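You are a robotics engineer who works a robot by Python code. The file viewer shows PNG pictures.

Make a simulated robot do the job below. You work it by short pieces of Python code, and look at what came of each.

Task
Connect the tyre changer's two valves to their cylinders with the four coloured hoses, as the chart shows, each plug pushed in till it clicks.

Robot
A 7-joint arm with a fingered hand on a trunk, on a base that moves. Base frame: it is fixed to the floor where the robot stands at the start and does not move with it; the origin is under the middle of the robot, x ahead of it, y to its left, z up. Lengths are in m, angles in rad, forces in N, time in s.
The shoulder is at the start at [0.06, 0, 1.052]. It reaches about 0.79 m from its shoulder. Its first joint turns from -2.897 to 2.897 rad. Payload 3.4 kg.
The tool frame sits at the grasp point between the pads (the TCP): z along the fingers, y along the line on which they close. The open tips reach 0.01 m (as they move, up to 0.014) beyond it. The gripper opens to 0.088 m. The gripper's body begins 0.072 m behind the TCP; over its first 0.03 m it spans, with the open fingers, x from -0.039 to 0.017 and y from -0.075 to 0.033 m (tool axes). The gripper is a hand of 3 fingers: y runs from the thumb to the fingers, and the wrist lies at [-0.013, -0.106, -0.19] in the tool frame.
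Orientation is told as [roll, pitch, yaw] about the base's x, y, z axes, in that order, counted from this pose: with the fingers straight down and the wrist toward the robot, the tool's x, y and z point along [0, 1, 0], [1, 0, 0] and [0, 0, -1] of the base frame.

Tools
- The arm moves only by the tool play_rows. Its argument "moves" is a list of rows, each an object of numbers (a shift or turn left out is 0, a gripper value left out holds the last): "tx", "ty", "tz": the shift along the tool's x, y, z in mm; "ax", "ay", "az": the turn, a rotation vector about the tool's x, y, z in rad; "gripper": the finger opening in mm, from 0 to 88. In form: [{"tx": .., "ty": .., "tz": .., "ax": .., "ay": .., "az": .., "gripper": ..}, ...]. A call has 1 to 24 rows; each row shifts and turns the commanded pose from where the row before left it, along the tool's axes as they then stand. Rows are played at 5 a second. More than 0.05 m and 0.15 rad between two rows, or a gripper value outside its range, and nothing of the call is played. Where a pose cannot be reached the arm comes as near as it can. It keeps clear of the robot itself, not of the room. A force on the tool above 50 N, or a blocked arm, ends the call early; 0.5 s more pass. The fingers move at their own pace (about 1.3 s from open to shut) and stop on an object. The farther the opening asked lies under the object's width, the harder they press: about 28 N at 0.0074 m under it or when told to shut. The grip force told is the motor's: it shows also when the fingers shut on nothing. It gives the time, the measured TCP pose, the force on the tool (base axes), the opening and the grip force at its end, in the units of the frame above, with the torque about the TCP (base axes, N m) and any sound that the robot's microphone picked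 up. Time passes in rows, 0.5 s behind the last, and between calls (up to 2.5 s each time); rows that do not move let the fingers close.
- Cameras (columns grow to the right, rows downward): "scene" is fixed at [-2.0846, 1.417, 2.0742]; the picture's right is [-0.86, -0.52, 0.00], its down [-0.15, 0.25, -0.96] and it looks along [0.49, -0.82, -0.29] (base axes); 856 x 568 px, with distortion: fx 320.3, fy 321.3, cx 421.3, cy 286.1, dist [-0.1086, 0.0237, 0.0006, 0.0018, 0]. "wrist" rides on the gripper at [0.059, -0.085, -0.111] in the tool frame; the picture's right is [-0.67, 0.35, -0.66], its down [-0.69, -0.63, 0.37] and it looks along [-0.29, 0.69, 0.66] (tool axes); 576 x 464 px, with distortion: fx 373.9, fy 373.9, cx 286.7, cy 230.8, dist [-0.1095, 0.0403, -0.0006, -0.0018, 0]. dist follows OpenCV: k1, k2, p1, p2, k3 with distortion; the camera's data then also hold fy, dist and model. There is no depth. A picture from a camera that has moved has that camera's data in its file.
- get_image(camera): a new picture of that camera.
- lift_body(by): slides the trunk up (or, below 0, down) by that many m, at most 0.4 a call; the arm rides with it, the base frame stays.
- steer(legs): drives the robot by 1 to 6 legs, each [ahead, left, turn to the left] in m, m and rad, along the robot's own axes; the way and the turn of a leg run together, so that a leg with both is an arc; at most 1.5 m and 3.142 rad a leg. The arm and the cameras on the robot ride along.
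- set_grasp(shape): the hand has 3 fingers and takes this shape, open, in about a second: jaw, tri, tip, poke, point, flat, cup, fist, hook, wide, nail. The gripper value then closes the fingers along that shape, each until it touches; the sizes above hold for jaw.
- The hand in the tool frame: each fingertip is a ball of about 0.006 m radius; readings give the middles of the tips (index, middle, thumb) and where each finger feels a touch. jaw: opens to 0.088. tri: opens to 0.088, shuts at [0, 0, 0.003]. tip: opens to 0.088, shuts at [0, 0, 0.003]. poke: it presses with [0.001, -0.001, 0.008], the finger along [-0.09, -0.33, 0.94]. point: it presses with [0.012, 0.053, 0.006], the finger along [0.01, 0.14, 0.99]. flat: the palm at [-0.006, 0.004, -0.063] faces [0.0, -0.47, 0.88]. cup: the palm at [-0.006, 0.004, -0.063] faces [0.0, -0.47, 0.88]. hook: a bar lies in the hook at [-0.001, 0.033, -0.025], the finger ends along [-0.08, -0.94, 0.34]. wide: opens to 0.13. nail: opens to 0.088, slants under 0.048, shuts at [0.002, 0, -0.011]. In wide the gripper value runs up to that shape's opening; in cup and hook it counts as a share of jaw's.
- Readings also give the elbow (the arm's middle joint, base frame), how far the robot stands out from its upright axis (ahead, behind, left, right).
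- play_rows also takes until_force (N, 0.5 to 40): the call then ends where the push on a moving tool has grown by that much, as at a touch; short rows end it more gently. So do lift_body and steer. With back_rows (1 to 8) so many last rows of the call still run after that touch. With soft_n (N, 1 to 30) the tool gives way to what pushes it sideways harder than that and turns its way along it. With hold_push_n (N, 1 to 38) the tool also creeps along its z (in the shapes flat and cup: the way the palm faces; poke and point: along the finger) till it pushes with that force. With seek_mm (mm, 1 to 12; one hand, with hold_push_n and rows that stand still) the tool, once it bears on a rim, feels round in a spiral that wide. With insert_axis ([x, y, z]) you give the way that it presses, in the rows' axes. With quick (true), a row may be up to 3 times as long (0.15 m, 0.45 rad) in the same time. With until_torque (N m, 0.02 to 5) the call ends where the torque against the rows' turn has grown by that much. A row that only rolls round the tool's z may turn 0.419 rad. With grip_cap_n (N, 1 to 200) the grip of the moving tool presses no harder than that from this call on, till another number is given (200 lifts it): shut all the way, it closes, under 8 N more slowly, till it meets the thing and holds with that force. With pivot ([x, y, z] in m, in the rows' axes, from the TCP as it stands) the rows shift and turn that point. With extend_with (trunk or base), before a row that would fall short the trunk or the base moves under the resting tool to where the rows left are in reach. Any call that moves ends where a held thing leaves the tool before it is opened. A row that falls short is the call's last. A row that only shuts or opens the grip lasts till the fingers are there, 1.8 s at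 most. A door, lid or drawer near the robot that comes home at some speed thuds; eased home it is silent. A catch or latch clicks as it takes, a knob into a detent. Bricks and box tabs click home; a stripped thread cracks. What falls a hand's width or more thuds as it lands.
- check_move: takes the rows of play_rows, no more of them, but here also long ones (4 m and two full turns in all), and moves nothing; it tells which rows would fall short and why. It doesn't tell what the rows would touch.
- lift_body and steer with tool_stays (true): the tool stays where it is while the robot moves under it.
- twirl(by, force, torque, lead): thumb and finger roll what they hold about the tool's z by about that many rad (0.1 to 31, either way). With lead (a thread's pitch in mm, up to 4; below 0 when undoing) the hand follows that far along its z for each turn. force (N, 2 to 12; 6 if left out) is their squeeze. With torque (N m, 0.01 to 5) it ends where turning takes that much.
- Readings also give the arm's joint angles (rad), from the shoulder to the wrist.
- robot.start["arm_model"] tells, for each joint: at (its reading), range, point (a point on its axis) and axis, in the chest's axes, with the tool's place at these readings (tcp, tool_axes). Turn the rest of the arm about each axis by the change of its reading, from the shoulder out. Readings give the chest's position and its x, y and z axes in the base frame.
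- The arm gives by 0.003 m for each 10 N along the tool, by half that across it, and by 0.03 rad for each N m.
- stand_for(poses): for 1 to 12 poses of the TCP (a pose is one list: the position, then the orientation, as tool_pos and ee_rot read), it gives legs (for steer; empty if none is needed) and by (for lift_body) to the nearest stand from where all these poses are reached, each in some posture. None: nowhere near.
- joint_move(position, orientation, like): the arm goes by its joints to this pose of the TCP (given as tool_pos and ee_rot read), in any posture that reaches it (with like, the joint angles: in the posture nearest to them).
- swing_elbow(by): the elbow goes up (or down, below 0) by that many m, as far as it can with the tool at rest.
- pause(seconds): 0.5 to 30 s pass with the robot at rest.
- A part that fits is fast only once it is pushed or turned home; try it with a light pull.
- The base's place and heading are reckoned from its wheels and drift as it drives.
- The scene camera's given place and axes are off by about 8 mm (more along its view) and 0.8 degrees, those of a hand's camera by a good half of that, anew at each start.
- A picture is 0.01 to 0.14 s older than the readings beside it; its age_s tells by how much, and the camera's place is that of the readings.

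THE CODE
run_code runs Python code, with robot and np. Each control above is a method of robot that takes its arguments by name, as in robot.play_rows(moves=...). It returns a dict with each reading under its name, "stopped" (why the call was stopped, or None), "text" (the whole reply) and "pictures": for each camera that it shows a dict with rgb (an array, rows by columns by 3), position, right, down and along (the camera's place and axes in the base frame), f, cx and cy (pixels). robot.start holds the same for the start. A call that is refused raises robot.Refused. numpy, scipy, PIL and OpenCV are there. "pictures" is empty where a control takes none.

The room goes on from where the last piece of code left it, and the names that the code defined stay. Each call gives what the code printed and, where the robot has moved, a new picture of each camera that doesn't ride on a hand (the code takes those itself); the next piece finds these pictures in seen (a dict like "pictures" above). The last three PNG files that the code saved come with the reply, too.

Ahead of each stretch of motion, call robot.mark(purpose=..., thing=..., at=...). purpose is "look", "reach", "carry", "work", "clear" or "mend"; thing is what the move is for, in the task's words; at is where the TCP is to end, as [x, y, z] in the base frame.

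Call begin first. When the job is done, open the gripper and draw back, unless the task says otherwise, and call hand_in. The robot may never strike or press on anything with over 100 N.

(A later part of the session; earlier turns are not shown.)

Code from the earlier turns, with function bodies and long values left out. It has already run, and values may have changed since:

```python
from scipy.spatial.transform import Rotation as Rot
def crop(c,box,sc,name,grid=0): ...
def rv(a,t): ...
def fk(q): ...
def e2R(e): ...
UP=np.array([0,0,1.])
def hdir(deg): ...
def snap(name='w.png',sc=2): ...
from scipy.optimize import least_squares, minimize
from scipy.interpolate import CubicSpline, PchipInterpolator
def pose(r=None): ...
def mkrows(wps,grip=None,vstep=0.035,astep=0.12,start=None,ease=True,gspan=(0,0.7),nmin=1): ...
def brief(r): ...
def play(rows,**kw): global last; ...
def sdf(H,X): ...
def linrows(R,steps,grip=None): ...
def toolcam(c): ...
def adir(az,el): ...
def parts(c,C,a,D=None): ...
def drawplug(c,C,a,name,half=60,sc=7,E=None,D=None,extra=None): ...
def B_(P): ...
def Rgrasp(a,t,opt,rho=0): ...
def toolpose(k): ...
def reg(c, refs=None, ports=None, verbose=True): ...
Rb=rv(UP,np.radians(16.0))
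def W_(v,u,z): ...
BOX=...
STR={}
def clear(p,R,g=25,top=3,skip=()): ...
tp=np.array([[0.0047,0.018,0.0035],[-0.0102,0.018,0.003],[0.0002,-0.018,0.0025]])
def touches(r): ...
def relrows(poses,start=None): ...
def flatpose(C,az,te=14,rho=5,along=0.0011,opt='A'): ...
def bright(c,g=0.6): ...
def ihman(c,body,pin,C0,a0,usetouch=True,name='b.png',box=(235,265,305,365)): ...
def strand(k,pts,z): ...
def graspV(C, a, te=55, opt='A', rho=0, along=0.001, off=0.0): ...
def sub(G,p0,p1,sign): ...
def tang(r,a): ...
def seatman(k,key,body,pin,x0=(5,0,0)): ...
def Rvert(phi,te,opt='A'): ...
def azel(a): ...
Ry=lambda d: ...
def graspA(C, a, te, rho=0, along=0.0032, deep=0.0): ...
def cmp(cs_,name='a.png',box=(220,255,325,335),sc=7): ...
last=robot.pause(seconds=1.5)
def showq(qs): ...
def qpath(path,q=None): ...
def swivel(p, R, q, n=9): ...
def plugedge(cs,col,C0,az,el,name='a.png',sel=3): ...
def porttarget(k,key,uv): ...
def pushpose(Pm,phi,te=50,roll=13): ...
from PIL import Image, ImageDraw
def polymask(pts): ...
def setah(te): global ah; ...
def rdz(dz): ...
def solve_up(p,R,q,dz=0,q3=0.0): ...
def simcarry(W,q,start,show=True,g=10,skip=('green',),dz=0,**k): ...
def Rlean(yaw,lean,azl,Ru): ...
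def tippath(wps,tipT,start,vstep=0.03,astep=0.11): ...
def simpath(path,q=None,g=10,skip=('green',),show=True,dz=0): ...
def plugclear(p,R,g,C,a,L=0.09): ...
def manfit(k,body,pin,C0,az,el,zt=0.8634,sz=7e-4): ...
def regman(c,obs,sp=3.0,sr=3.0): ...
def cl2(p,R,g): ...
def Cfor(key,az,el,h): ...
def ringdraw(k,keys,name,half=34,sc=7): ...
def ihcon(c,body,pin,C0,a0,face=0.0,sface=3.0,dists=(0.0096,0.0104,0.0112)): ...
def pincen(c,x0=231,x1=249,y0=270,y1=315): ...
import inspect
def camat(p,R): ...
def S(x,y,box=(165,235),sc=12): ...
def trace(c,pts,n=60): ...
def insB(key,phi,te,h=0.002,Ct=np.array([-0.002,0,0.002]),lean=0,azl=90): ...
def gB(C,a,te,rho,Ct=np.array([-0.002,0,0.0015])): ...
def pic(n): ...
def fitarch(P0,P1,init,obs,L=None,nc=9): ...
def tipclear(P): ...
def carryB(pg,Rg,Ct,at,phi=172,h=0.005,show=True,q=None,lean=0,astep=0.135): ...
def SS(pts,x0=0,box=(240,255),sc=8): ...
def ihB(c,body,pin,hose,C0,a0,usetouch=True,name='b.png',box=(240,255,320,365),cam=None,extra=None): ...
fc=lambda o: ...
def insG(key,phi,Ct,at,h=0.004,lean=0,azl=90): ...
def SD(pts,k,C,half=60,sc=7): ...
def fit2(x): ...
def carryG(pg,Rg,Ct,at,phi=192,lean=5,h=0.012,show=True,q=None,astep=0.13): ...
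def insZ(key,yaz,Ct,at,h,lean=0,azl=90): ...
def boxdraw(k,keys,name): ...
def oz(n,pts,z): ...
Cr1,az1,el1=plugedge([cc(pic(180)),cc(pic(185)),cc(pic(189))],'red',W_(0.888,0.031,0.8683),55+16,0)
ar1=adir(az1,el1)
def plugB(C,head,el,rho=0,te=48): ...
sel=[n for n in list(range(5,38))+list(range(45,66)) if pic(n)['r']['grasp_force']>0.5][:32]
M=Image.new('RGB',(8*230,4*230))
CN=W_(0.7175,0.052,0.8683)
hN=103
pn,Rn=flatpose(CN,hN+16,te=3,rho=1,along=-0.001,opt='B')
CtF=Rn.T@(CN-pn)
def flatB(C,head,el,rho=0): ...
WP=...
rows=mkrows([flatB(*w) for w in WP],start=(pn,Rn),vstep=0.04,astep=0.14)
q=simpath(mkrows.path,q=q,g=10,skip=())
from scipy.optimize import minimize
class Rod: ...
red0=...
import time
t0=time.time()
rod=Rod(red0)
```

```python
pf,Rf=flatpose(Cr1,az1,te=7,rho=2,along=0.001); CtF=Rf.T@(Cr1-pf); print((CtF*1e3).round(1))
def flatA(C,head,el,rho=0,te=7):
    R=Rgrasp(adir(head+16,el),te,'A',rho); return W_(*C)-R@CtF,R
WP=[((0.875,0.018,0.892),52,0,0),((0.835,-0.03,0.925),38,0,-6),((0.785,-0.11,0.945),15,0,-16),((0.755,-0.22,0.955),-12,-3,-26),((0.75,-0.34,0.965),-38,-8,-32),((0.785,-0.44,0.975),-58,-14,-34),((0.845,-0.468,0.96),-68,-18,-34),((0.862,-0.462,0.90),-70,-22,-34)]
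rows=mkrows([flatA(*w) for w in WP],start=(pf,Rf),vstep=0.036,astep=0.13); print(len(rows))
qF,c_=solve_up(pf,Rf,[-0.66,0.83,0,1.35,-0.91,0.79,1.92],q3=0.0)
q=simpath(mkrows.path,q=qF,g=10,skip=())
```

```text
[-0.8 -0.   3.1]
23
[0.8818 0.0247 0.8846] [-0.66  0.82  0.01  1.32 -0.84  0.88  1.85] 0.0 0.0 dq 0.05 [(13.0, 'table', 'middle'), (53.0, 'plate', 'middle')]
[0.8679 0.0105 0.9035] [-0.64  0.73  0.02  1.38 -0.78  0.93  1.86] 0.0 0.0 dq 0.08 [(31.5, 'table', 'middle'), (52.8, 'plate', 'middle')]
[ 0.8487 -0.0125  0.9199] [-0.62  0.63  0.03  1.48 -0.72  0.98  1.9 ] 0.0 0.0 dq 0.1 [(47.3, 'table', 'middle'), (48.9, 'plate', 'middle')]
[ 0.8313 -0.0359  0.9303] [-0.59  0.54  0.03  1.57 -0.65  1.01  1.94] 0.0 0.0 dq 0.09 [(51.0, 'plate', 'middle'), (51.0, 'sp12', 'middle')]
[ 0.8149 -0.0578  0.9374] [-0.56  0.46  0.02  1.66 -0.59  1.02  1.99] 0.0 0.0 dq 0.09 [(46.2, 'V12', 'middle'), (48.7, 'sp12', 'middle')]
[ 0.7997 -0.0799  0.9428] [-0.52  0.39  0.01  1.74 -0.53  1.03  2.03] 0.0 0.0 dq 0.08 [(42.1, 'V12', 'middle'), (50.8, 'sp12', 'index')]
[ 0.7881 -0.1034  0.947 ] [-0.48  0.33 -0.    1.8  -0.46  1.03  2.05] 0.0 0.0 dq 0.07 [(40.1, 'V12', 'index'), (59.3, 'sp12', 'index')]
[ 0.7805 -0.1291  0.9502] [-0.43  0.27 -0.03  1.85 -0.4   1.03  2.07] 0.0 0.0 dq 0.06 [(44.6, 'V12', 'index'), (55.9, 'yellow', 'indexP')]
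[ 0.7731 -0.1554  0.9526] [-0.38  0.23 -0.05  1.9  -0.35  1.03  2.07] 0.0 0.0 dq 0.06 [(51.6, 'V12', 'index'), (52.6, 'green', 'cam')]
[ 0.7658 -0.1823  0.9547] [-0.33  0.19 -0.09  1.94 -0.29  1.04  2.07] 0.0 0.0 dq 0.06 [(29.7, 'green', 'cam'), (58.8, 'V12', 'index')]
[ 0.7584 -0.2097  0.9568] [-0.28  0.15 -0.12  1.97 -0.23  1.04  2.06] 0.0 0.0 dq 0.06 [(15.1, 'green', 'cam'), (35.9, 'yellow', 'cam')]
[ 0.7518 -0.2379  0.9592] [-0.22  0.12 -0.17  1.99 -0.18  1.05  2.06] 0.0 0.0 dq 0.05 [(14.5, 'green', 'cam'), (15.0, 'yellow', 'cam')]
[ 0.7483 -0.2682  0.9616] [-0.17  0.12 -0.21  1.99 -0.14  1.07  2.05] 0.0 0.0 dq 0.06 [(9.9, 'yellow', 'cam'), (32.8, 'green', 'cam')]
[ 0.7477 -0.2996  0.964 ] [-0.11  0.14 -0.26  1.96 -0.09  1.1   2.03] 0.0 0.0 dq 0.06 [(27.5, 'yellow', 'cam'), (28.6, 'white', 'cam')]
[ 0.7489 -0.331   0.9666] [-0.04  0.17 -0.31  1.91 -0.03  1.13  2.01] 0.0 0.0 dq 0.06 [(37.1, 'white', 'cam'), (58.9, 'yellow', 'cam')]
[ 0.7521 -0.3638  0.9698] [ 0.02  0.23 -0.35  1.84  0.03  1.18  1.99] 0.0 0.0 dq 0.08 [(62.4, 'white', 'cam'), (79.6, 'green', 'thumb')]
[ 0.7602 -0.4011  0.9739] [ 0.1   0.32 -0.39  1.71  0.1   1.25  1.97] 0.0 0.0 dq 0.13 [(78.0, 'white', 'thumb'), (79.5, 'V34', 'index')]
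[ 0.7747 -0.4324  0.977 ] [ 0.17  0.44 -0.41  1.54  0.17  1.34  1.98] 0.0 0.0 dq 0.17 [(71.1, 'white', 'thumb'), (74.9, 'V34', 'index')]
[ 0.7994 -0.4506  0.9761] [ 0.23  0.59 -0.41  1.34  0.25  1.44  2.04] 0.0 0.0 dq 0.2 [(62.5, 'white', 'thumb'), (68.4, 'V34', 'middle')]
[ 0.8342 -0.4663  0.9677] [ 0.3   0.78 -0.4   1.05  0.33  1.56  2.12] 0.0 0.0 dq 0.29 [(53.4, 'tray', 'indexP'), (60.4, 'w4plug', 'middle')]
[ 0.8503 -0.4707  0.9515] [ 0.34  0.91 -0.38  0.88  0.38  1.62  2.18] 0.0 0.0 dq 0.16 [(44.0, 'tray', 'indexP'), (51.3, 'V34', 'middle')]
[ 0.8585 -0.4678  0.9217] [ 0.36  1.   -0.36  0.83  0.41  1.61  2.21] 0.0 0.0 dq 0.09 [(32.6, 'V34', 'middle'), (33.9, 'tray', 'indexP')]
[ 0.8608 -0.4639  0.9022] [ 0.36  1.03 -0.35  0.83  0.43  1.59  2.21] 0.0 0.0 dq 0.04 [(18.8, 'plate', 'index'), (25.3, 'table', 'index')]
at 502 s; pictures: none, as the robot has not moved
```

```python
p0,R0=pose(); yv=R0[:,1]; xv=R0[:,0].copy(); xv[2]=0; xv/=np.linalg.norm(xv)
w1=(p0+0.0055*yv-0.0025*UP,R0)
Rw=rv(UP,0.25)@rv(hdir(90+16),0.18)@R0
wps=[(p0+0.004*yv-0.013*xv+0.002*UP,R0),(W_(0.815,-0.352,0.93),R0),(W_(0.78,-0.335,0.95),Rw)]
rowsR=mkrows(wps,start=w1,vstep=0.014); qA=simpath(mkrows.path,g=24,skip=()); pA,RA=mkrows.path[-1]
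ppre=pf+0.024*UP; qB,c_=solve_up(ppre,Rf,qF,q3=-0.2); print(qB.round(2))
def fkW(q):
    cp=np.array(last['chest position']); CR=np.array(last['chest axes']).T; pp,RR,P,A=fk(q); return cp+CR@pp,CR@RR
for t in np.linspace(0,1,13):
    p,R=fkW(qA*(1-t)+qB*t); print(round(t,2),B_(p),azel(R[:,2]),azel(R[:,1]),fc(clear(p,R,22,2)))
```

```text
[ 0.8485 -0.3462  0.9201] [-0.6   0.39 -0.71  2.14  1.38 -0.28 -0.78] 0.0 0.0 dq 0.03 [(-4.0, 'green', 'palm'), (-1.3, 'g3plug', 'index')]
[ 0.8418 -0.3514  0.9229] [-0.59  0.36 -0.72  2.17  1.34 -0.28 -0.77] 0.0 0.0 dq 0.04 [(-1.3, 'g3plug', 'index'), (3.6, 'green', 'index')]
[ 0.8315 -0.3534  0.9257] [-0.6   0.31 -0.72  2.21  1.31 -0.3  -0.76] 0.0 0.0 dq 0.05 [(1.8, 'g3plug', 'index'), (3.8, 'white', 'middle')]
[ 0.8196 -0.353   0.9285] [-0.62  0.26 -0.73  2.26  1.29 -0.32 -0.77] 0.0 0.0 dq 0.05 [(9.4, 'g3plug', 'index'), (11.5, 'white', 'middle')]
[ 0.8095 -0.3504  0.9322] [-0.63  0.2  -0.75  2.29  1.32 -0.32 -0.87] 0.0 0.0 dq 0.1 [(13.3, 'green', 'index'), (16.6, 'g3plug', 'index')]
[ 0.8    -0.3471  0.9367] [-0.65  0.14 -0.78  2.31  1.42 -0.29 -1.07] 0.0 0.0 dq 0.2 [(14.6, 'green', 'index'), (24.2, 'g3plug', 'index')]
[ 0.7909 -0.3428  0.9421] [-0.66  0.07 -0.79  2.33  1.58 -0.27 -1.33] 0.0 0.0 dq 0.26 [(17.0, 'green', 'index'), (32.0, 'V34', 'index')]
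[ 0.7836 -0.3381  0.9471] [-0.66  0.02 -0.78  2.33  1.75 -0.28 -1.58] 0.0 0.0 dq 0.25 [(19.3, 'green', 'index'), (38.2, 'V34', 'index')]
[ 0.78  -0.335  0.95 ] [-0.66 -0.01 -0.78  2.33  1.85 -0.28 -1.72] 0.0 0.0 dq 0.14 [(20.4, 'green', 'index'), (41.8, 'V34', 'index')]
[-0.8   0.83 -0.2   1.29 -0.66  0.83  1.72]
0.0 [ 0.78  -0.335  0.95 ] (-63, -81) (-23, 7) [(20.7, 'green', 'index'), (42.0, 'V34', 'index')]
0.08 [ 0.8259 -0.2979  0.9703] (-22, -77) (-19, 12) [(-1.8, 'green', 'palm'), (36.7, 'white', 'palm')]
0.17 [ 0.8594 -0.2502  0.9835] (2, -74) (-15, 15) [(-20.0, 'green', 'palm'), (1.4, 'yellow', 'palm')]
0.25 [ 0.8797 -0.1977  0.9882] (23, -72) (-11, 15) [(-27.4, 'green', 'palm'), (-18.5, 'yellow', 'palm')]
0.33 [ 0.8881 -0.1462  0.9848] (42, -72) (-8, 12) [(-22.9, 'green', 'palm'), (20.6, 'yellow', 'palm')]
0.42 [ 0.8873 -0.1002  0.9747] (62, -72) (-5, 7) [(-12.0, 'green', 'palm'), (39.5, 'cylAB', 'middle')]
0.5 [ 0.8808 -0.0622  0.9601] (81, -73) (-4, 2) [(15.8, 'green', 'palm'), (33.9, 'cylAB', 'middle')]
0.58 [ 0.8725 -0.0331  0.9433] (98, -73) (-5, -4) [(42.9, 'green', 'palm'), (45.0, 'cylAB', 'middle')]
0.67 [ 0.8658 -0.0123  0.9265] (111, -74) (-9, -8) [(48.4, 'rodA', 'middle'), (51.1, 'table', 'middle')]
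0.75 [0.863  0.0021 0.9117] (120, -76) (-14, -10) [(36.4, 'table', 'middle'), (51.2, 'plate', 'middle')]
0.83 [0.8659 0.0123 0.9006] (121, -79) (-20, -9) [(26.2, 'table', 'middle'), (52.2, 'plate', 'middle')]
0.92 [0.8745 0.0209 0.8946] (102, -83) (-27, -4) [(21.8, 'table', 'middle'), (55.4, 'plate', 'middle')]
1.0 [0.8883 0.0302 0.8951] (40, -83) (-34, 2) [(23.9, 'table', 'middle'), (58.8, 'rodA', 'middle')]
at 502 s; pictures: none, as the robot has not moved
```

```python
def Rdown(yaz,lean=0,azl=180):
    y=hdir(yaz+16); R=np.c_[np.cross(y,-UP),y,-UP]; return rv(np.cross(UP,hdir(azl+16)),np.radians(lean))@R
wps=[(p0+0.003*yv-0.013*xv+0.002*UP,R0),(W_(0.815,-0.350,0.93),Rdown(-34,16,152)),(W_(0.78,-0.325,0.945),Rdown(-22,15,175)),(W_(0.765,-0.22,0.955),Rdown(-5,14,190)),(W_(0.785,-0.08,0.955),Rdown(10,14,215))]
w1=(p0+0.007*yv-0.0025*UP,R0)
rowsR=mkrows(wps,start=w1,vstep=0.026); qA=simpath(mkrows.path,g=26,skip=()); pA,RA=mkrows.path[-1]
qB,c_=solve_up(ppre,Rf,qF,q3=-0.3); print(qB.round(2))
for t in np.linspace(0,1,11):
    p,R=fkW(qA*(1-t)+qB*t); print(round(t,2),B_(p),azel(R[:,2]),azel(R[:,1]),fc(clear(p,R,22,2)))
```

```text
[ 0.8447 -0.3494  0.9215] [-0.6   0.37 -0.71  2.16  1.35 -0.28 -0.77] 0.0 0.0 dq 0.06 [(-1.0, 'g3plug', 'index'), (1.0, 'green', 'palm')]
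[ 0.8263 -0.3517  0.9267] [-0.58  0.27 -0.71  2.25  1.12 -0.29 -0.62] 0.0 0.0 dq 0.23 [(2.8, 'g3plug', 'index'), (6.4, 'green', 'index')]
[ 0.8053 -0.346   0.9337] [-0.54  0.14 -0.69  2.36  0.89 -0.3  -0.52] 0.0 0.0 dq 0.23 [(12.0, 'green', 'index'), (19.0, 'g3plug', 'index')]
[ 0.7876 -0.3332  0.9418] [-0.51  0.01 -0.68  2.44  0.71 -0.26 -0.47] 0.0 0.0 dq 0.18 [(19.0, 'green', 'index'), (34.6, 'V34', 'index')]
[ 0.7762 -0.319   0.9464] [-0.51 -0.08 -0.68  2.49  0.58 -0.22 -0.44] 0.0 0.0 dq 0.13 [(25.9, 'green', 'index'), (42.8, 'V34', 'index')]
[ 0.7694 -0.2994  0.9497] [-0.5  -0.13 -0.63  2.52  0.63 -0.21 -0.53] 0.0 0.0 dq 0.09 [(34.2, 'green', 'index'), (50.6, 'V34', 'middle')]
[ 0.7657 -0.2752  0.9523] [-0.49 -0.17 -0.56  2.54  0.71 -0.2  -0.61] 0.0 0.0 dq 0.08 [(41.9, 'green', 'middleP'), (62.3, 'V34', 'middle')]
[ 0.7643 -0.2492  0.9542] [-0.49 -0.18 -0.49  2.55  0.77 -0.2  -0.67] 0.0 0.0 dq 0.07 [(46.8, 'green', 'palm'), (56.2, 'yellow', 'index')]
[ 0.7648 -0.2244  0.955 ] [-0.51 -0.17 -0.44  2.54  0.79 -0.19 -0.69] 0.0 0.0 dq 0.04 [(43.2, 'yellow', 'index'), (48.8, 'green', 'palm')]
[ 0.7662 -0.2018  0.955 ] [-0.54 -0.15 -0.41  2.53  0.8  -0.18 -0.68] 0.0 0.0 dq 0.03 [(40.6, 'yellow', 'index'), (51.3, 'green', 'palm')]
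[ 0.7679 -0.1791  0.955 ] [-0.57 -0.13 -0.38  2.51  0.82 -0.18 -0.67] 0.0 0.0 dq 0.03 [(40.4, 'yellow', 'middle'), (53.7, 'V12', 'middle')]
[ 0.7703 -0.1562  0.955 ] [-0.6  -0.1  -0.36  2.48  0.82 -0.17 -0.65] 0.0 0.0 dq 0.03 [(49.4, 'yellow', 'middle'), (52.2, 'V12', 'middle')]
[ 0.7734 -0.1332  0.955 ] [-0.63 -0.07 -0.34  2.44  0.82 -0.16 -0.63] 0.0 0.0 dq 0.04 [(50.5, 'V12', 'middle'), (64.9, 'yellow', 'middle')]
[ 0.7776 -0.1101  0.955 ] [-0.66 -0.03 -0.32  2.4   0.8  -0.15 -0.59] 0.0 0.0 dq 0.04 [(49.2, 'V12', 'middle'), (68.5, 'sp12', 'middle')]
[ 0.7822 -0.0904  0.955 ] [-0.68  0.01 -0.3   2.36  0.77 -0.14 -0.55] 0.0 0.0 dq 0.04 [(54.4, 'V12', 'middle'), (66.1, 'sp12', 'middle')]
[ 0.785 -0.08   0.955] [-0.68  0.04 -0.29  2.33  0.74 -0.13 -0.52] 0.0 0.0 dq 0.03 [(59.6, 'V12', 'middle'), (66.2, 'sp12', 'middle')]
[-0.86  0.84 -0.3   1.29 -0.56  0.8   1.68]
0.0 [ 0.785 -0.08   0.955] (35, -76) (9, 13) [(59.4, 'V12', 'middle'), (66.6, 'sp12', 'middle')]
0.1 [ 0.7943 -0.0515  0.9532] (57, -76) (9, 10) [(71.5, 'sp12', 'middle'), (76.8, 'V12', 'middle')]
0.2 [ 0.8011 -0.0276  0.9484] (76, -75) (8, 6) [(73.4, 'plate', 'middle'), (76.7, 'table', 'thumb')]
0.3 [ 0.8069 -0.0085  0.941 ] (92, -74) (6, 1) [(68.1, 'table', 'middle'), (72.4, 'plate', 'middle')]
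0.4 [0.8128 0.0059 0.932 ] (104, -74) (3, -3) [(57.7, 'table', 'middle'), (72.2, 'plate', 'middle')]
0.5 [0.8199 0.016  0.9221] (113, -74) (-1, -7) [(47.0, 'table', 'middle'), (71.6, 'plate', 'middle')]
0.6 [0.829  0.0225 0.9124] (118, -75) (-6, -9) [(37.0, 'table', 'middle'), (70.3, 'plate', 'middle')]
0.7 [0.8404 0.0262 0.9038] (120, -77) (-13, -9) [(28.8, 'table', 'middle'), (67.5, 'plate', 'middle')]
0.8 [0.8544 0.028  0.8974] (115, -80) (-20, -7) [(23.4, 'table', 'middle'), (64.0, 'plate', 'middle')]
0.9 [0.8706 0.029  0.8942] (92, -83) (-27, -4) [(21.5, 'table', 'middle'), (62.1, 'plate', 'middle')]
1.0 [0.8883 0.0302 0.8951] (40, -83) (-34, 2) [(23.9, 'table', 'middle'), (58.8, 'rodA', 'middle')]
at 502 s; pictures: none, as the robot has not moved
```

```python
pre=[(p0+0.002*xv-0.002*UP,R0),(p0+0.004*xv+0.0*UP,R0),(p0+0.004*xv+0.002*yv+0.003*UP,R0),(p0+0.002*xv+0.004*yv+0.008*UP,R0)]
rows0=relrows(pre,start=(p0,R0))
for r_ in rows0: r_['gripper']=26.0
wps=[(p0+0.001*yv-0.014*xv+0.014*UP,R0),(W_(0.812,-0.348,0.938),Rdown(-34,15,152)),(W_(0.782,-0.322,0.947),Rdown(-22,12,175)),(W_(0.77,-0.22,0.955),Rdown(-5,10,190)),(W_(0.787,-0.08,0.955),Rdown(8,11,215))]
rowsR=mkrows(wps,start=pre[-1],vstep=0.028,grip=22,gspan=(0.6,1)); qA=simpath(pre+mkrows.path,g=26,skip=()); print(len(rows0+rowsR))
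robot.mark(purpose='clear',thing='green hose: let go at port 3',at=[float(x) for x in W_(0.782,-0.322,0.947)])
play(rows0+rowsR[:4])
c224=snap('w.png')
```

```text
[ 0.8488 -0.3369  0.9176] [-0.62  0.39 -0.7   2.14  1.41 -0.3  -0.79] 0.0 0.0 dq 0.01 [(-12.1, 'green', 'palm'), (-3.5, 'g3plug', 'middle')]
[ 0.85   -0.3354  0.9196] [-0.62  0.39 -0.7   2.14  1.44 -0.3  -0.82] 0.0 0.0 dq 0.03 [(-13.6, 'green', 'palm'), (-4.7, 'g3plug', 'middle')]
[ 0.8515 -0.3366  0.9231] [-0.62  0.39 -0.7   2.13  1.47 -0.3  -0.86] 0.0 0.0 dq 0.04 [(-12.3, 'green', 'palm'), (-3.0, 'g3plug', 'middle')]
[ 0.8518 -0.3393  0.9286] [-0.62  0.37 -0.71  2.12  1.51 -0.29 -0.91] 0.0 0.0 dq 0.05 [(-7.9, 'green', 'palm'), (-0.2, 'g3plug', 'middle')]
[ 0.8439 -0.3481  0.9324] [-0.61  0.33 -0.73  2.16  1.46 -0.29 -0.9 ] 0.0 0.0 dq 0.05 [(-1.0, 'g3plug', 'index'), (1.8, 'green', 'index')]
[ 0.8243 -0.3502  0.9363] [-0.62  0.24 -0.75  2.25  1.26 -0.29 -0.78] 0.0 0.0 dq 0.19 [(6.0, 'g3plug', 'index'), (7.0, 'green', 'index')]
[ 0.8027 -0.3439  0.9402] [-0.61  0.11 -0.75  2.35  1.08 -0.27 -0.72] 0.0 0.0 dq 0.19 [(12.8, 'green', 'index'), (23.5, 'g3plug', 'index')]
[ 0.7882 -0.3307  0.9449] [-0.6  -0.   -0.76  2.41  1.   -0.21 -0.77] 0.0 0.0 dq 0.11 [(16.2, 'green', 'index'), (36.6, 'V34', 'index')]
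[ 0.7786 -0.3152  0.9482] [-0.59 -0.08 -0.75  2.44  1.   -0.17 -0.86] 0.0 0.0 dq 0.08 [(22.5, 'green', 'index'), (42.6, 'V34', 'index')]
[ 0.7728 -0.2931  0.9509] [-0.58 -0.12 -0.68  2.47  1.11 -0.16 -1.01] 0.0 0.0 dq 0.15 [(31.0, 'green', 'indexP'), (50.2, 'V34', 'middle')]
[ 0.7701 -0.2661  0.9532] [-0.57 -0.15 -0.6   2.48  1.24 -0.16 -1.15] 0.0 0.0 dq 0.14 [(37.3, 'green', 'palm'), (64.2, 'yellow', 'indexP')]
[ 0.7695 -0.238   0.9547] [-0.57 -0.15 -0.54  2.48  1.36 -0.15 -1.26] 0.0 0.0 dq 0.12 [(37.7, 'green', 'palm'), (43.6, 'yellow', 'index')]
[ 0.7703 -0.2123  0.955 ] [-0.6  -0.13 -0.49  2.46  1.43 -0.14 -1.32] 0.0 0.0 dq 0.07 [(33.9, 'yellow', 'index'), (41.0, 'green', 'palm')]
[ 0.7716 -0.1876  0.955 ] [-0.63 -0.11 -0.46  2.45  1.44 -0.15 -1.3 ] 0.0 0.0 dq 0.03 [(33.7, 'yellow', 'middle'), (45.6, 'green', 'palm')]
[ 0.7735 -0.1627  0.955 ] [-0.66 -0.09 -0.43  2.42  1.46 -0.15 -1.28] 0.0 0.0 dq 0.03 [(41.7, 'yellow', 'middle'), (50.0, 'V12', 'middle')]
[ 0.7762 -0.1376  0.955 ] [-0.69 -0.05 -0.4   2.39  1.47 -0.14 -1.27] 0.0 0.0 dq 0.03 [(48.6, 'V12', 'middle'), (58.6, 'yellow', 'middle')]
[ 0.78   -0.1125  0.955 ] [-0.72 -0.01 -0.38  2.35  1.49 -0.14 -1.27] 0.0 0.0 dq 0.04 [(47.3, 'V12', 'middle'), (66.7, 'sp12', 'middle')]
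[ 0.7843 -0.0913  0.955 ] [-0.74  0.03 -0.35  2.31  1.53 -0.12 -1.28] 0.0 0.0 dq 0.04 [(52.5, 'V12', 'middle'), (64.4, 'sp12', 'middle')]
[ 0.787 -0.08   0.955] [-0.75  0.06 -0.35  2.28  1.55 -0.12 -1.29] 0.0 0.0 dq 0.03 [(58.2, 'V12', 'middle'), (64.5, 'sp12', 'middle')]
19
stopped None
time_s 504.4
tool_pos [0.85, -0.1002, 0.9463]
ee_rot [0.051, -0.225, -0.17]
contact_force [-0.7, -0.3, 0.0]
moment [-0.04, -0.01, 0.01]
finger_gap 0.0264
grasp_force 0.0
fingertips [[0.0051, 0.019, 0.0031], [-0.0094, 0.0189, 0.0043], [-0.0001, -0.0196, 0.0036]]
joint angles [-0.574, 0.005, -0.731, 2.405, 0.974, -0.216, -0.74]
elbow [0.4735, -0.1253, 1.3143]
   joints allow a turn about the tool's z of: [5.76, 0.0]
   robot x, y, heading: [0.3829, -0.1507, 0.276]
   chest position: [0.3783, -0.1462, 1.0537]
at 504 s; pictures: scene, w.png
```

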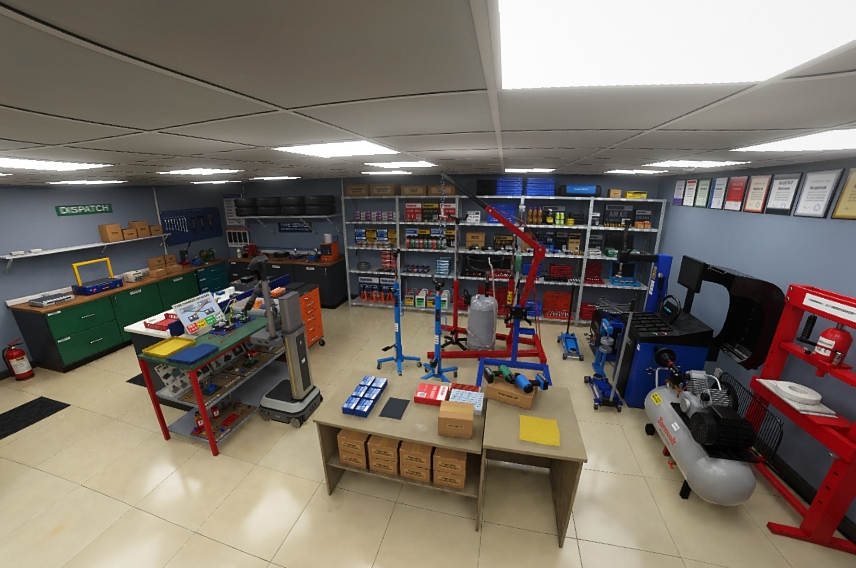

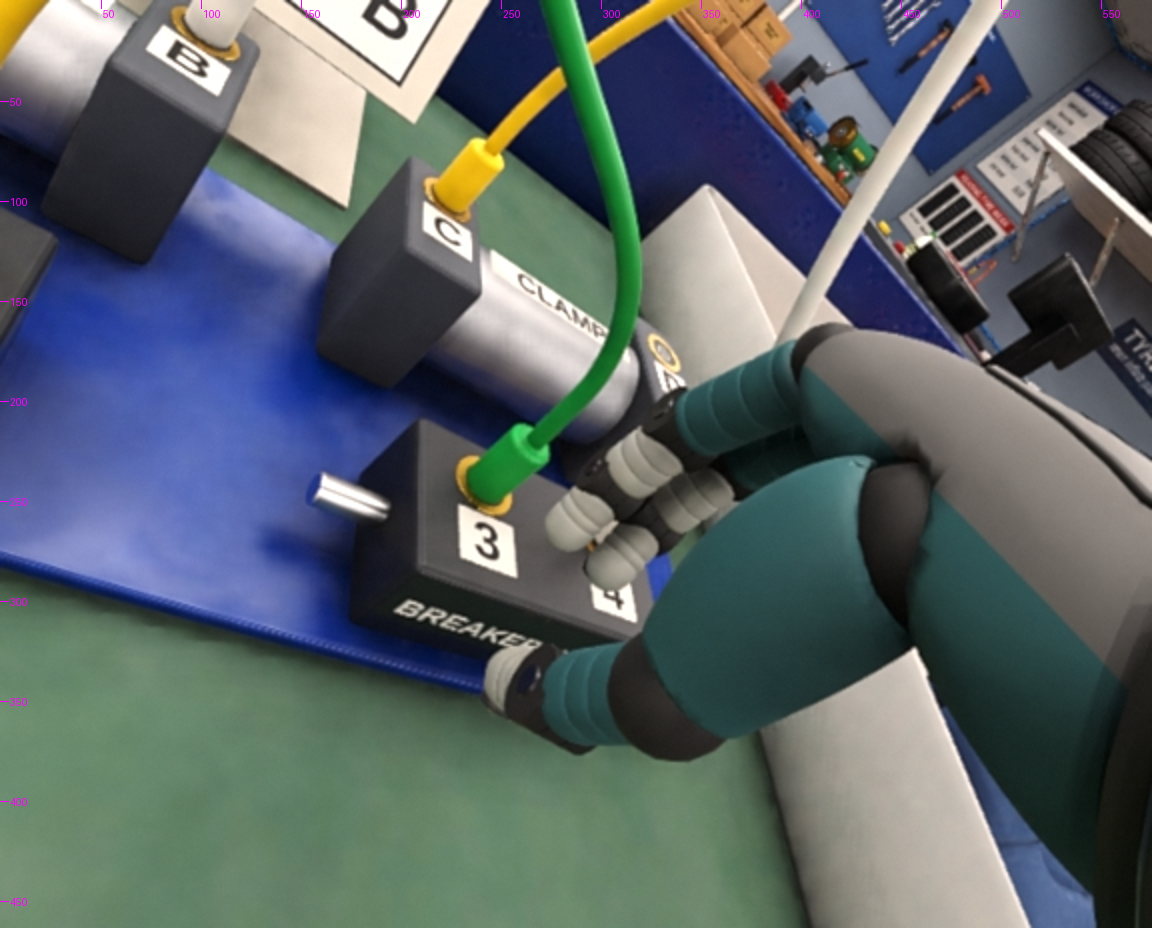

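```python
robot.mark(purpose='reach',thing='red hose: far plug',at=[float(x) for x in pf])
play(rowsR[4:])
c225=snap('w.png')
qA=np.array(last['joint angles']); qB,c_=solve_up(ppre,Rf,qF,q3=-0.3)
for t in np.linspace(0,1,8):
    p,R=fkW(qA*(1-t)+qB*t); print(round(t,2),B_(p),azel(R[:,2]),azel(R[:,1]),fc(clear(p,R,22,2)))
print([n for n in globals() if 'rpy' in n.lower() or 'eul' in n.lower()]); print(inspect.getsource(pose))
```

```text
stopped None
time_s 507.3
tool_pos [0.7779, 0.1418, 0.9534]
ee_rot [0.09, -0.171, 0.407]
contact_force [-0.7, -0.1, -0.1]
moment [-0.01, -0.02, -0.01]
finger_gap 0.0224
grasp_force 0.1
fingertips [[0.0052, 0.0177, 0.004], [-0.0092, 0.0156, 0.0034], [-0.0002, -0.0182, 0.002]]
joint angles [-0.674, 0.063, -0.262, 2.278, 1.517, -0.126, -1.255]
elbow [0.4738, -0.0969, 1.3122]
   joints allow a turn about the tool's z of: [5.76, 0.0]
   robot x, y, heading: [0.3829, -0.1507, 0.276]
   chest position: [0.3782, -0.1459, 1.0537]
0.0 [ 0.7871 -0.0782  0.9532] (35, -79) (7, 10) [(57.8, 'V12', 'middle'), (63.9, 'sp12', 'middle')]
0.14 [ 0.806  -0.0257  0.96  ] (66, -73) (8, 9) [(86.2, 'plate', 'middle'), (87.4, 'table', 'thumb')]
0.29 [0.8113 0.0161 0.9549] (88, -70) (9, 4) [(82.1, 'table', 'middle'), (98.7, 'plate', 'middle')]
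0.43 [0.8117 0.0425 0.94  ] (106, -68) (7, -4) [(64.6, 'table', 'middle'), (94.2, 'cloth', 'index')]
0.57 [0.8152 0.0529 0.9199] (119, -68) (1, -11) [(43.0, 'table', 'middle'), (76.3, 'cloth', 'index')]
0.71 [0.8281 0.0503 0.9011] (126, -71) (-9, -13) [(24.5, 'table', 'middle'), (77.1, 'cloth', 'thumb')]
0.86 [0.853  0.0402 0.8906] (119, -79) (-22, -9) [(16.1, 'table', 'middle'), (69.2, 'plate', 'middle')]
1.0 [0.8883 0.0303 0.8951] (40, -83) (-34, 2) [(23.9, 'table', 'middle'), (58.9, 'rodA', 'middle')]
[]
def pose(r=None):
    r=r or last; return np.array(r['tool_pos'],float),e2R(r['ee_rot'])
at 507 s; pictures: scene, w.png
```

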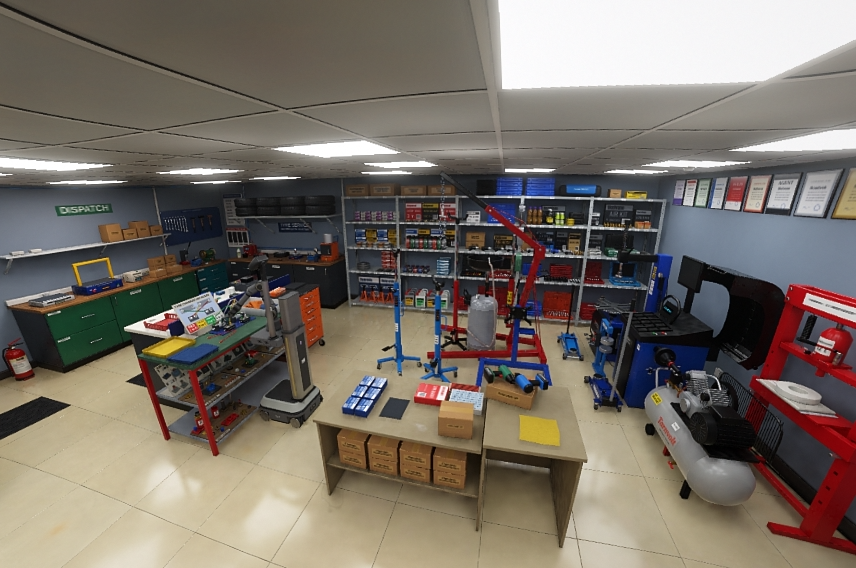

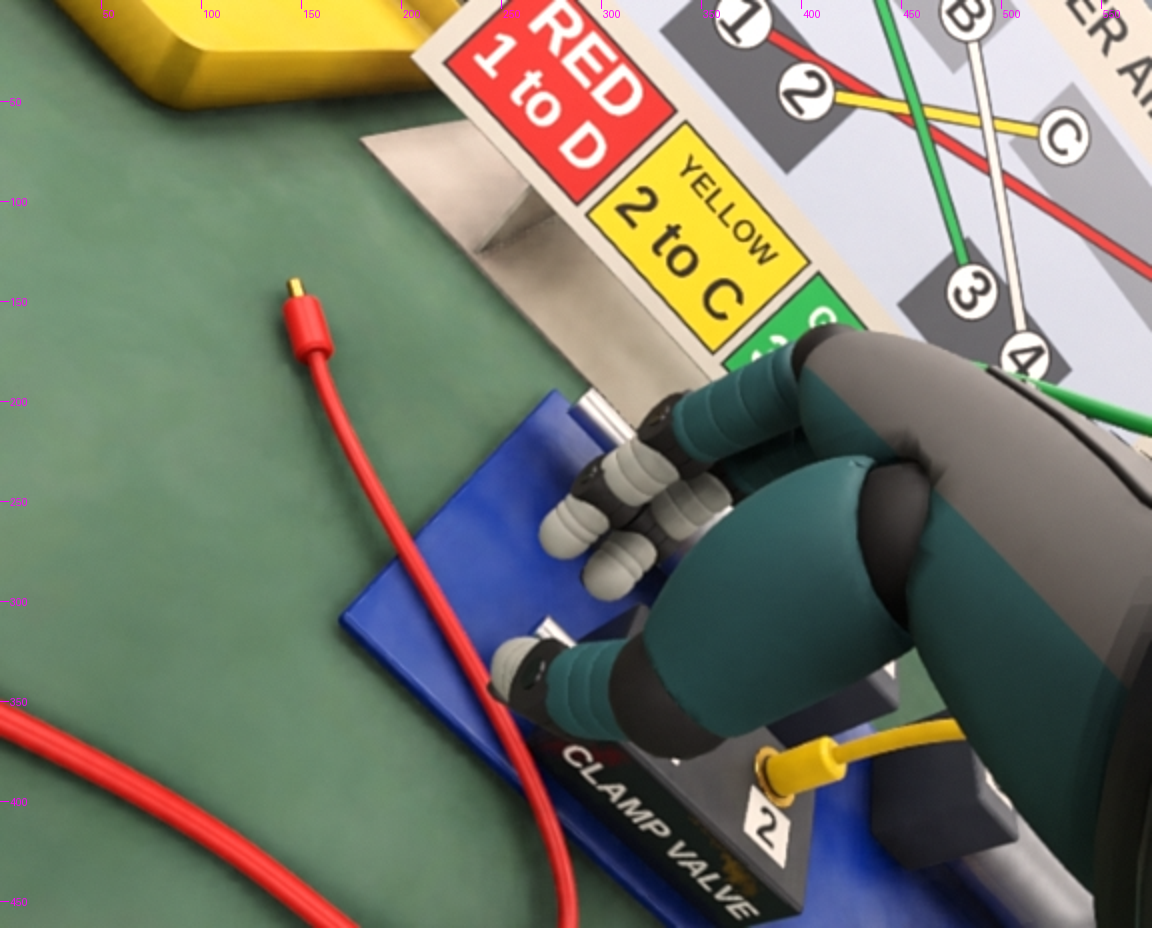

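```python
def R2e(R):
    o=least_squares(lambda e:Rot.from_matrix(e2R(e)@R.T).as_rotvec(),[0,0,0]); assert o.cost<1e-10; return [float(x) for x in o.x]
ppre=pf+0.03*UP; qB,c_=solve_up(ppre,Rf,qF,q3=-0.25); print(qB.round(2))
print(min(fc(clear(*fkW(qA*(1-t)+qB*t),22,1))[0] for t in np.linspace(0,1,30)))
last=robot.joint_move(position=[float(x) for x in ppre],orientation=R2e(Rf),like=[float(x) for x in qB]); brief(last)
c226=snap('w.png'); k226=reg(c226)
drawplug(k226,Cr1,ar1,'a.png')
```

```text
[-0.83  0.82 -0.25  1.28 -0.61  0.82  1.69]
(20.7, 'table', 'middle')
stopped None
time_s 510.4
tool_pos [0.8464, 0.275, 0.9016]
ee_rot [0.119, -0.037, -0.318]
contact_force [1.0, -0.1, -0.2]
moment [-0.01, 0.02, 0.0]
finger_gap 0.0224
grasp_force 0.1
fingertips [[0.0052, 0.0177, 0.004], [-0.0092, 0.0156, 0.0034], [-0.0002, -0.0182, 0.002]]
joint angles [-0.852, 0.833, -0.286, 1.278, -0.569, 0.819, 1.67]
elbow [0.536, 0.0566, 1.2089]
   robot x, y, heading: [0.3829, -0.1507, 0.276]
   chest position: [0.3785, -0.1469, 1.055]
reg [-0.1 -0.7 -0.6  2.2  2.8 -3. ] [210, 229, 145, 168] 0 tool [0.8462 0.2736 0.9017] read [0.8464 0.275  0.9016]
at 510 s; pictures: scene, w.png, a.png
```

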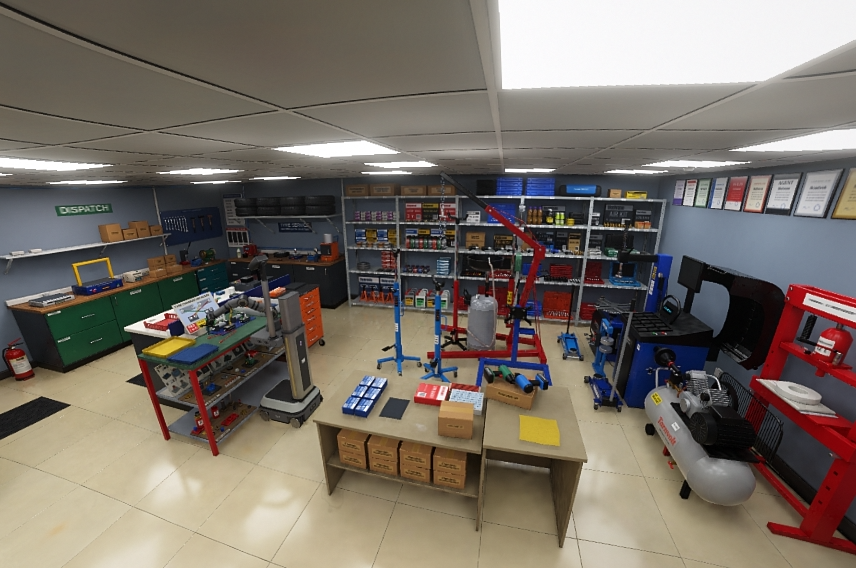

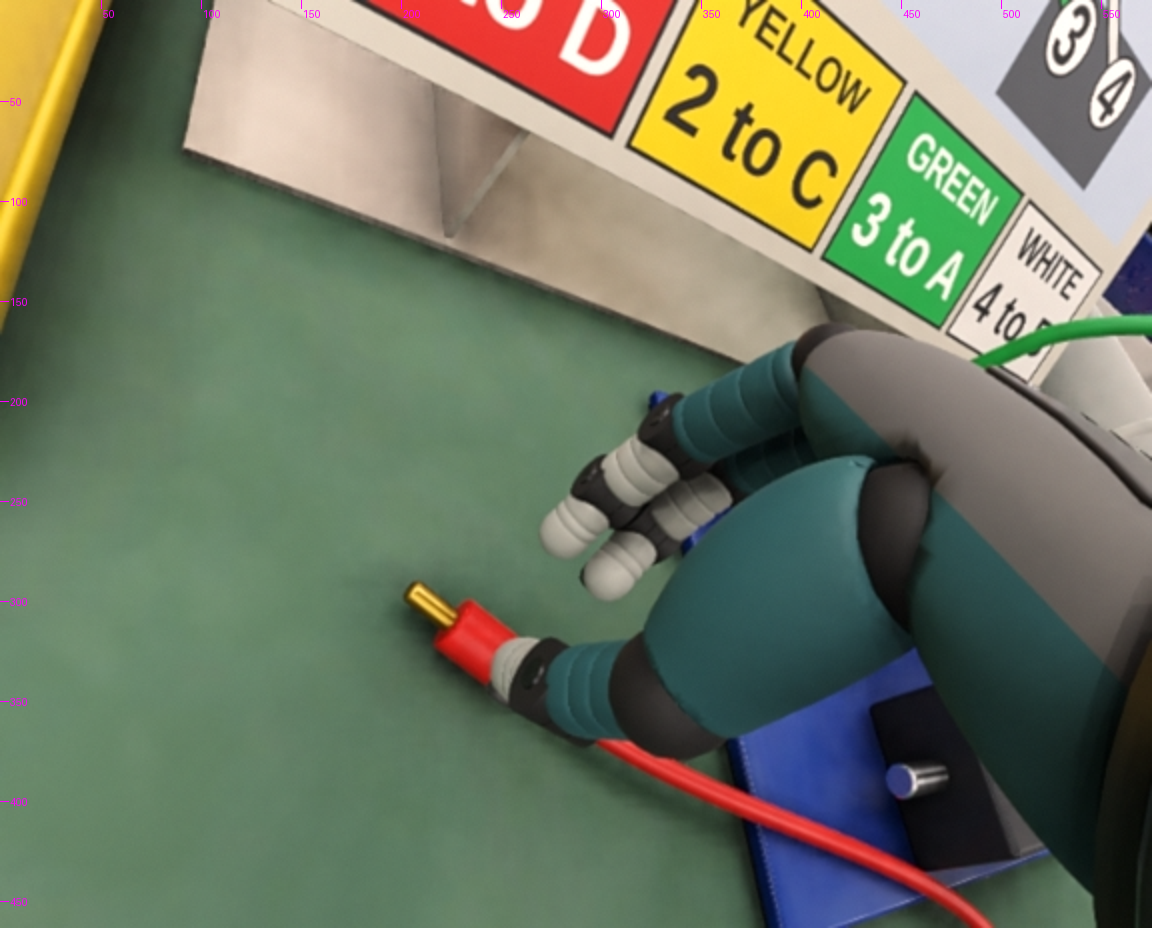

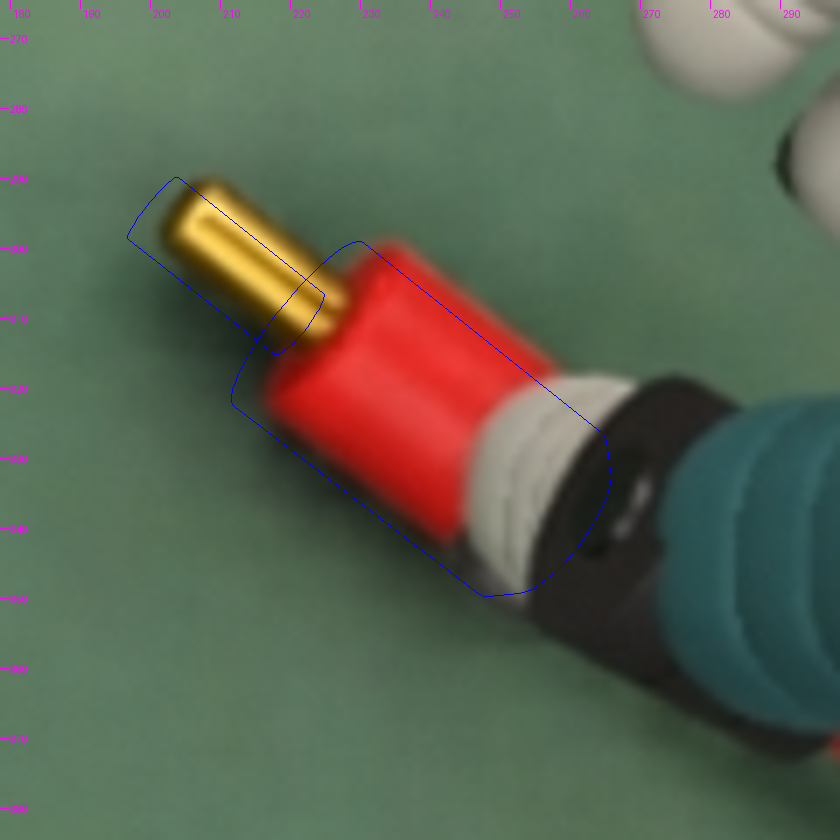

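```python
bF=SD([(375,245),(398,240),(470,300),(545,362),(268,395),(272,412),(350,472),(440,540),(300,345),(345,280)],k226,Cr1)
pF=SD([(163,228),(178,200),(205,178),(228,188),(290,240),(172,255),(240,305)],k226,Cr1)
def fit1(x):
    C=Cr1+x[:3]*1e-3; a=adir(x[3],x[4]); hb,hp=parts(k226,C,a)
    return np.r_[sdf(hb,bF)/0.5,sdf(hp,pF)/0.6,(C[2]-0.8683)/4e-4,x[4]/2]
o=least_squares(fit1,[0,0,0,az1,0],jac=lambda x:np.array([(fit1(x+0.03*e)-fit1(x-0.03*e))/0.06 for e in np.eye(5)]).T); print(o.x.round(1),np.sqrt(np.mean(o.fun**2)))
CF=Cr1+o.x[:3]*1e-3; azF=o.x[3]; print(B_(CF),azF-16); drawplug(k226,CF,adir(azF,o.x[4]),'a.png')
k225=reg(c225); plugedge([k225],'red',CF,azF,0,name='b.png')
```

```text
[ 0.6 -2.1  0.6 69.9 -1.9] 0.8583343782670045
[0.888  0.0276 0.8685] 53.90351071146415
reg [-0.4 -0.2 -1.5 -1.2  2.8 -1.9] [138, 94, 95, 139] 0 tool [0.7792 0.1399 0.9544] read [0.7779 0.1418 0.9534]
plug [0.8466 0.2689 0.8686] [0.8879 0.0251 0.8686] az 70.7 el -0.2 err 0.093
at 510 s; pictures: a.png, b.png
```

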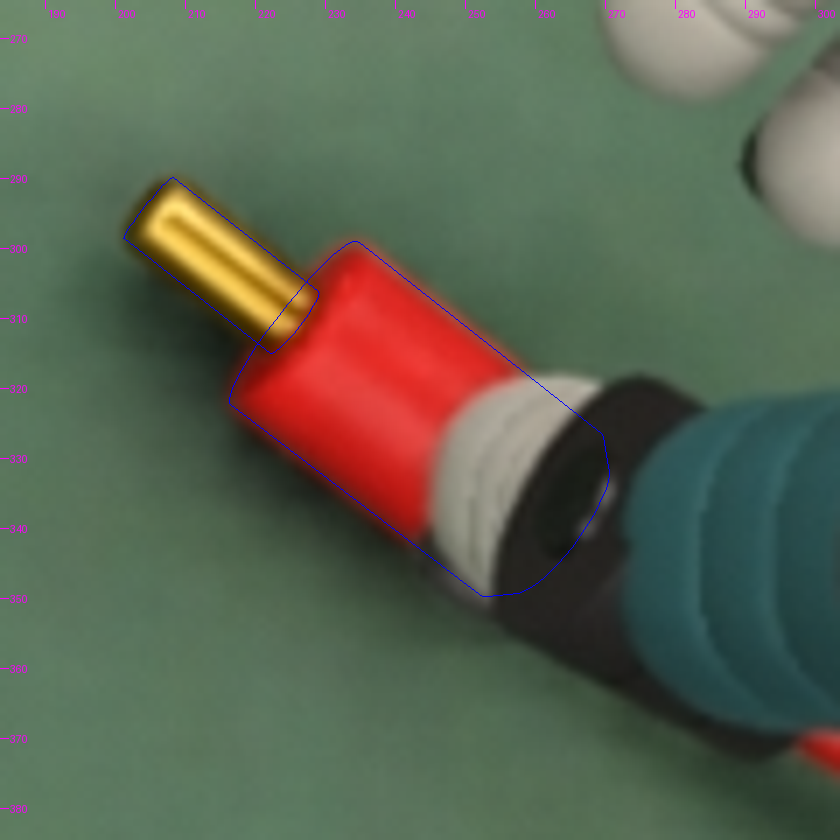

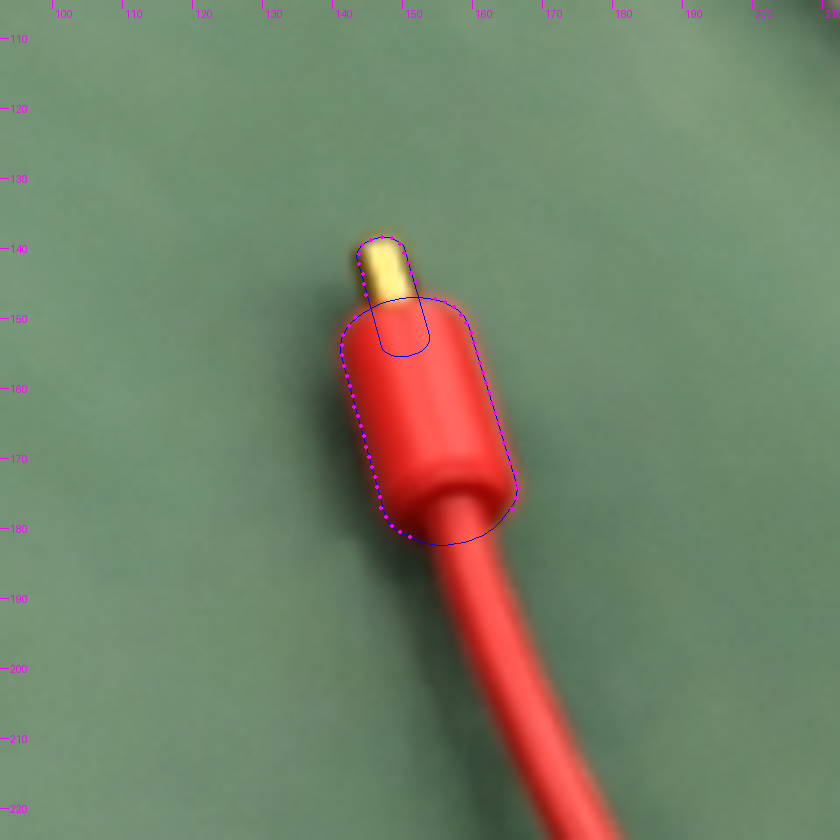

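```python
pf,Rf=flatpose(CF,azF,te=7,rho=2,along=0.001)
pt,Rt=toolpose(k226)
rows=mkrows([(pf+0.012*UP,Rf),(pf+0.003*UP,Rf)],start=(pt,Rt),vstep=0.01)
play(rows)
play(linrows(Rf,[-0.0013*UP]*3),until_force=2)
c227=snap('w.png'); drawplug(toolcam(c227),Rf.T@(CF-pf),Rf.T@adir(azF,0),'a.png')
p,R=pose(); print(((p+np.array(last['fingertips'])@R.T)[:,2]-0.8615)*1e3,touches(last))
```

```text
stopped None
time_s 511.8
tool_pos [0.8449, 0.2731, 0.8742]
ee_rot [0.124, -0.03, -0.345]
contact_force [-0.1, 0.8, -0.2]
moment [-0.02, 0.0, 0.03]
finger_gap 0.0224
grasp_force 0.1
fingertips [[0.0052, 0.0177, 0.004], [-0.0092, 0.0156, 0.0034], [-0.0002, -0.0182, 0.002]]
joint angles [-0.86, 0.887, -0.3, 1.283, -0.567, 0.784, 1.731]
elbow [0.5394, 0.066, 1.1945]
   joints allow a turn about the tool's z of: [0.698, -2.618]
   robot x, y, heading: [0.3829, -0.1507, 0.276]
   chest position: [0.3785, -0.1468, 1.055]
stopped None
time_s 512.6
tool_pos [0.8449, 0.2728, 0.8695]
ee_rot [0.124, -0.03, -0.345]
contact_force [0.0, -0.7, 1.9]
moment [-0.07, -0.01, -0.02]
finger_gap 0.0224
grasp_force 0.0
fingertips [[0.0052, 0.0177, 0.004], [-0.0092, 0.0156, 0.0034], [-0.0002, -0.0182, 0.002]]
joint angles [-0.86, 0.894, -0.302, 1.281, -0.569, 0.782, 1.735]
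elbow [0.5398, 0.0681, 1.1893]
   touch: [-, [-0.0137, 0.0139, 0.0105], -]
   joints allow a turn about the tool's z of: [0.698, -2.618]
   robot x, y, heading: [0.3829, -0.1507, 0.276]
   chest position: [0.3785, -0.1468, 1.055]
[5.20627848 3.95818692 5.44560586] [None, [-0.0137, 0.0139, 0.0105], None]
at 513 s; pictures: scene, w.png, a.png
```

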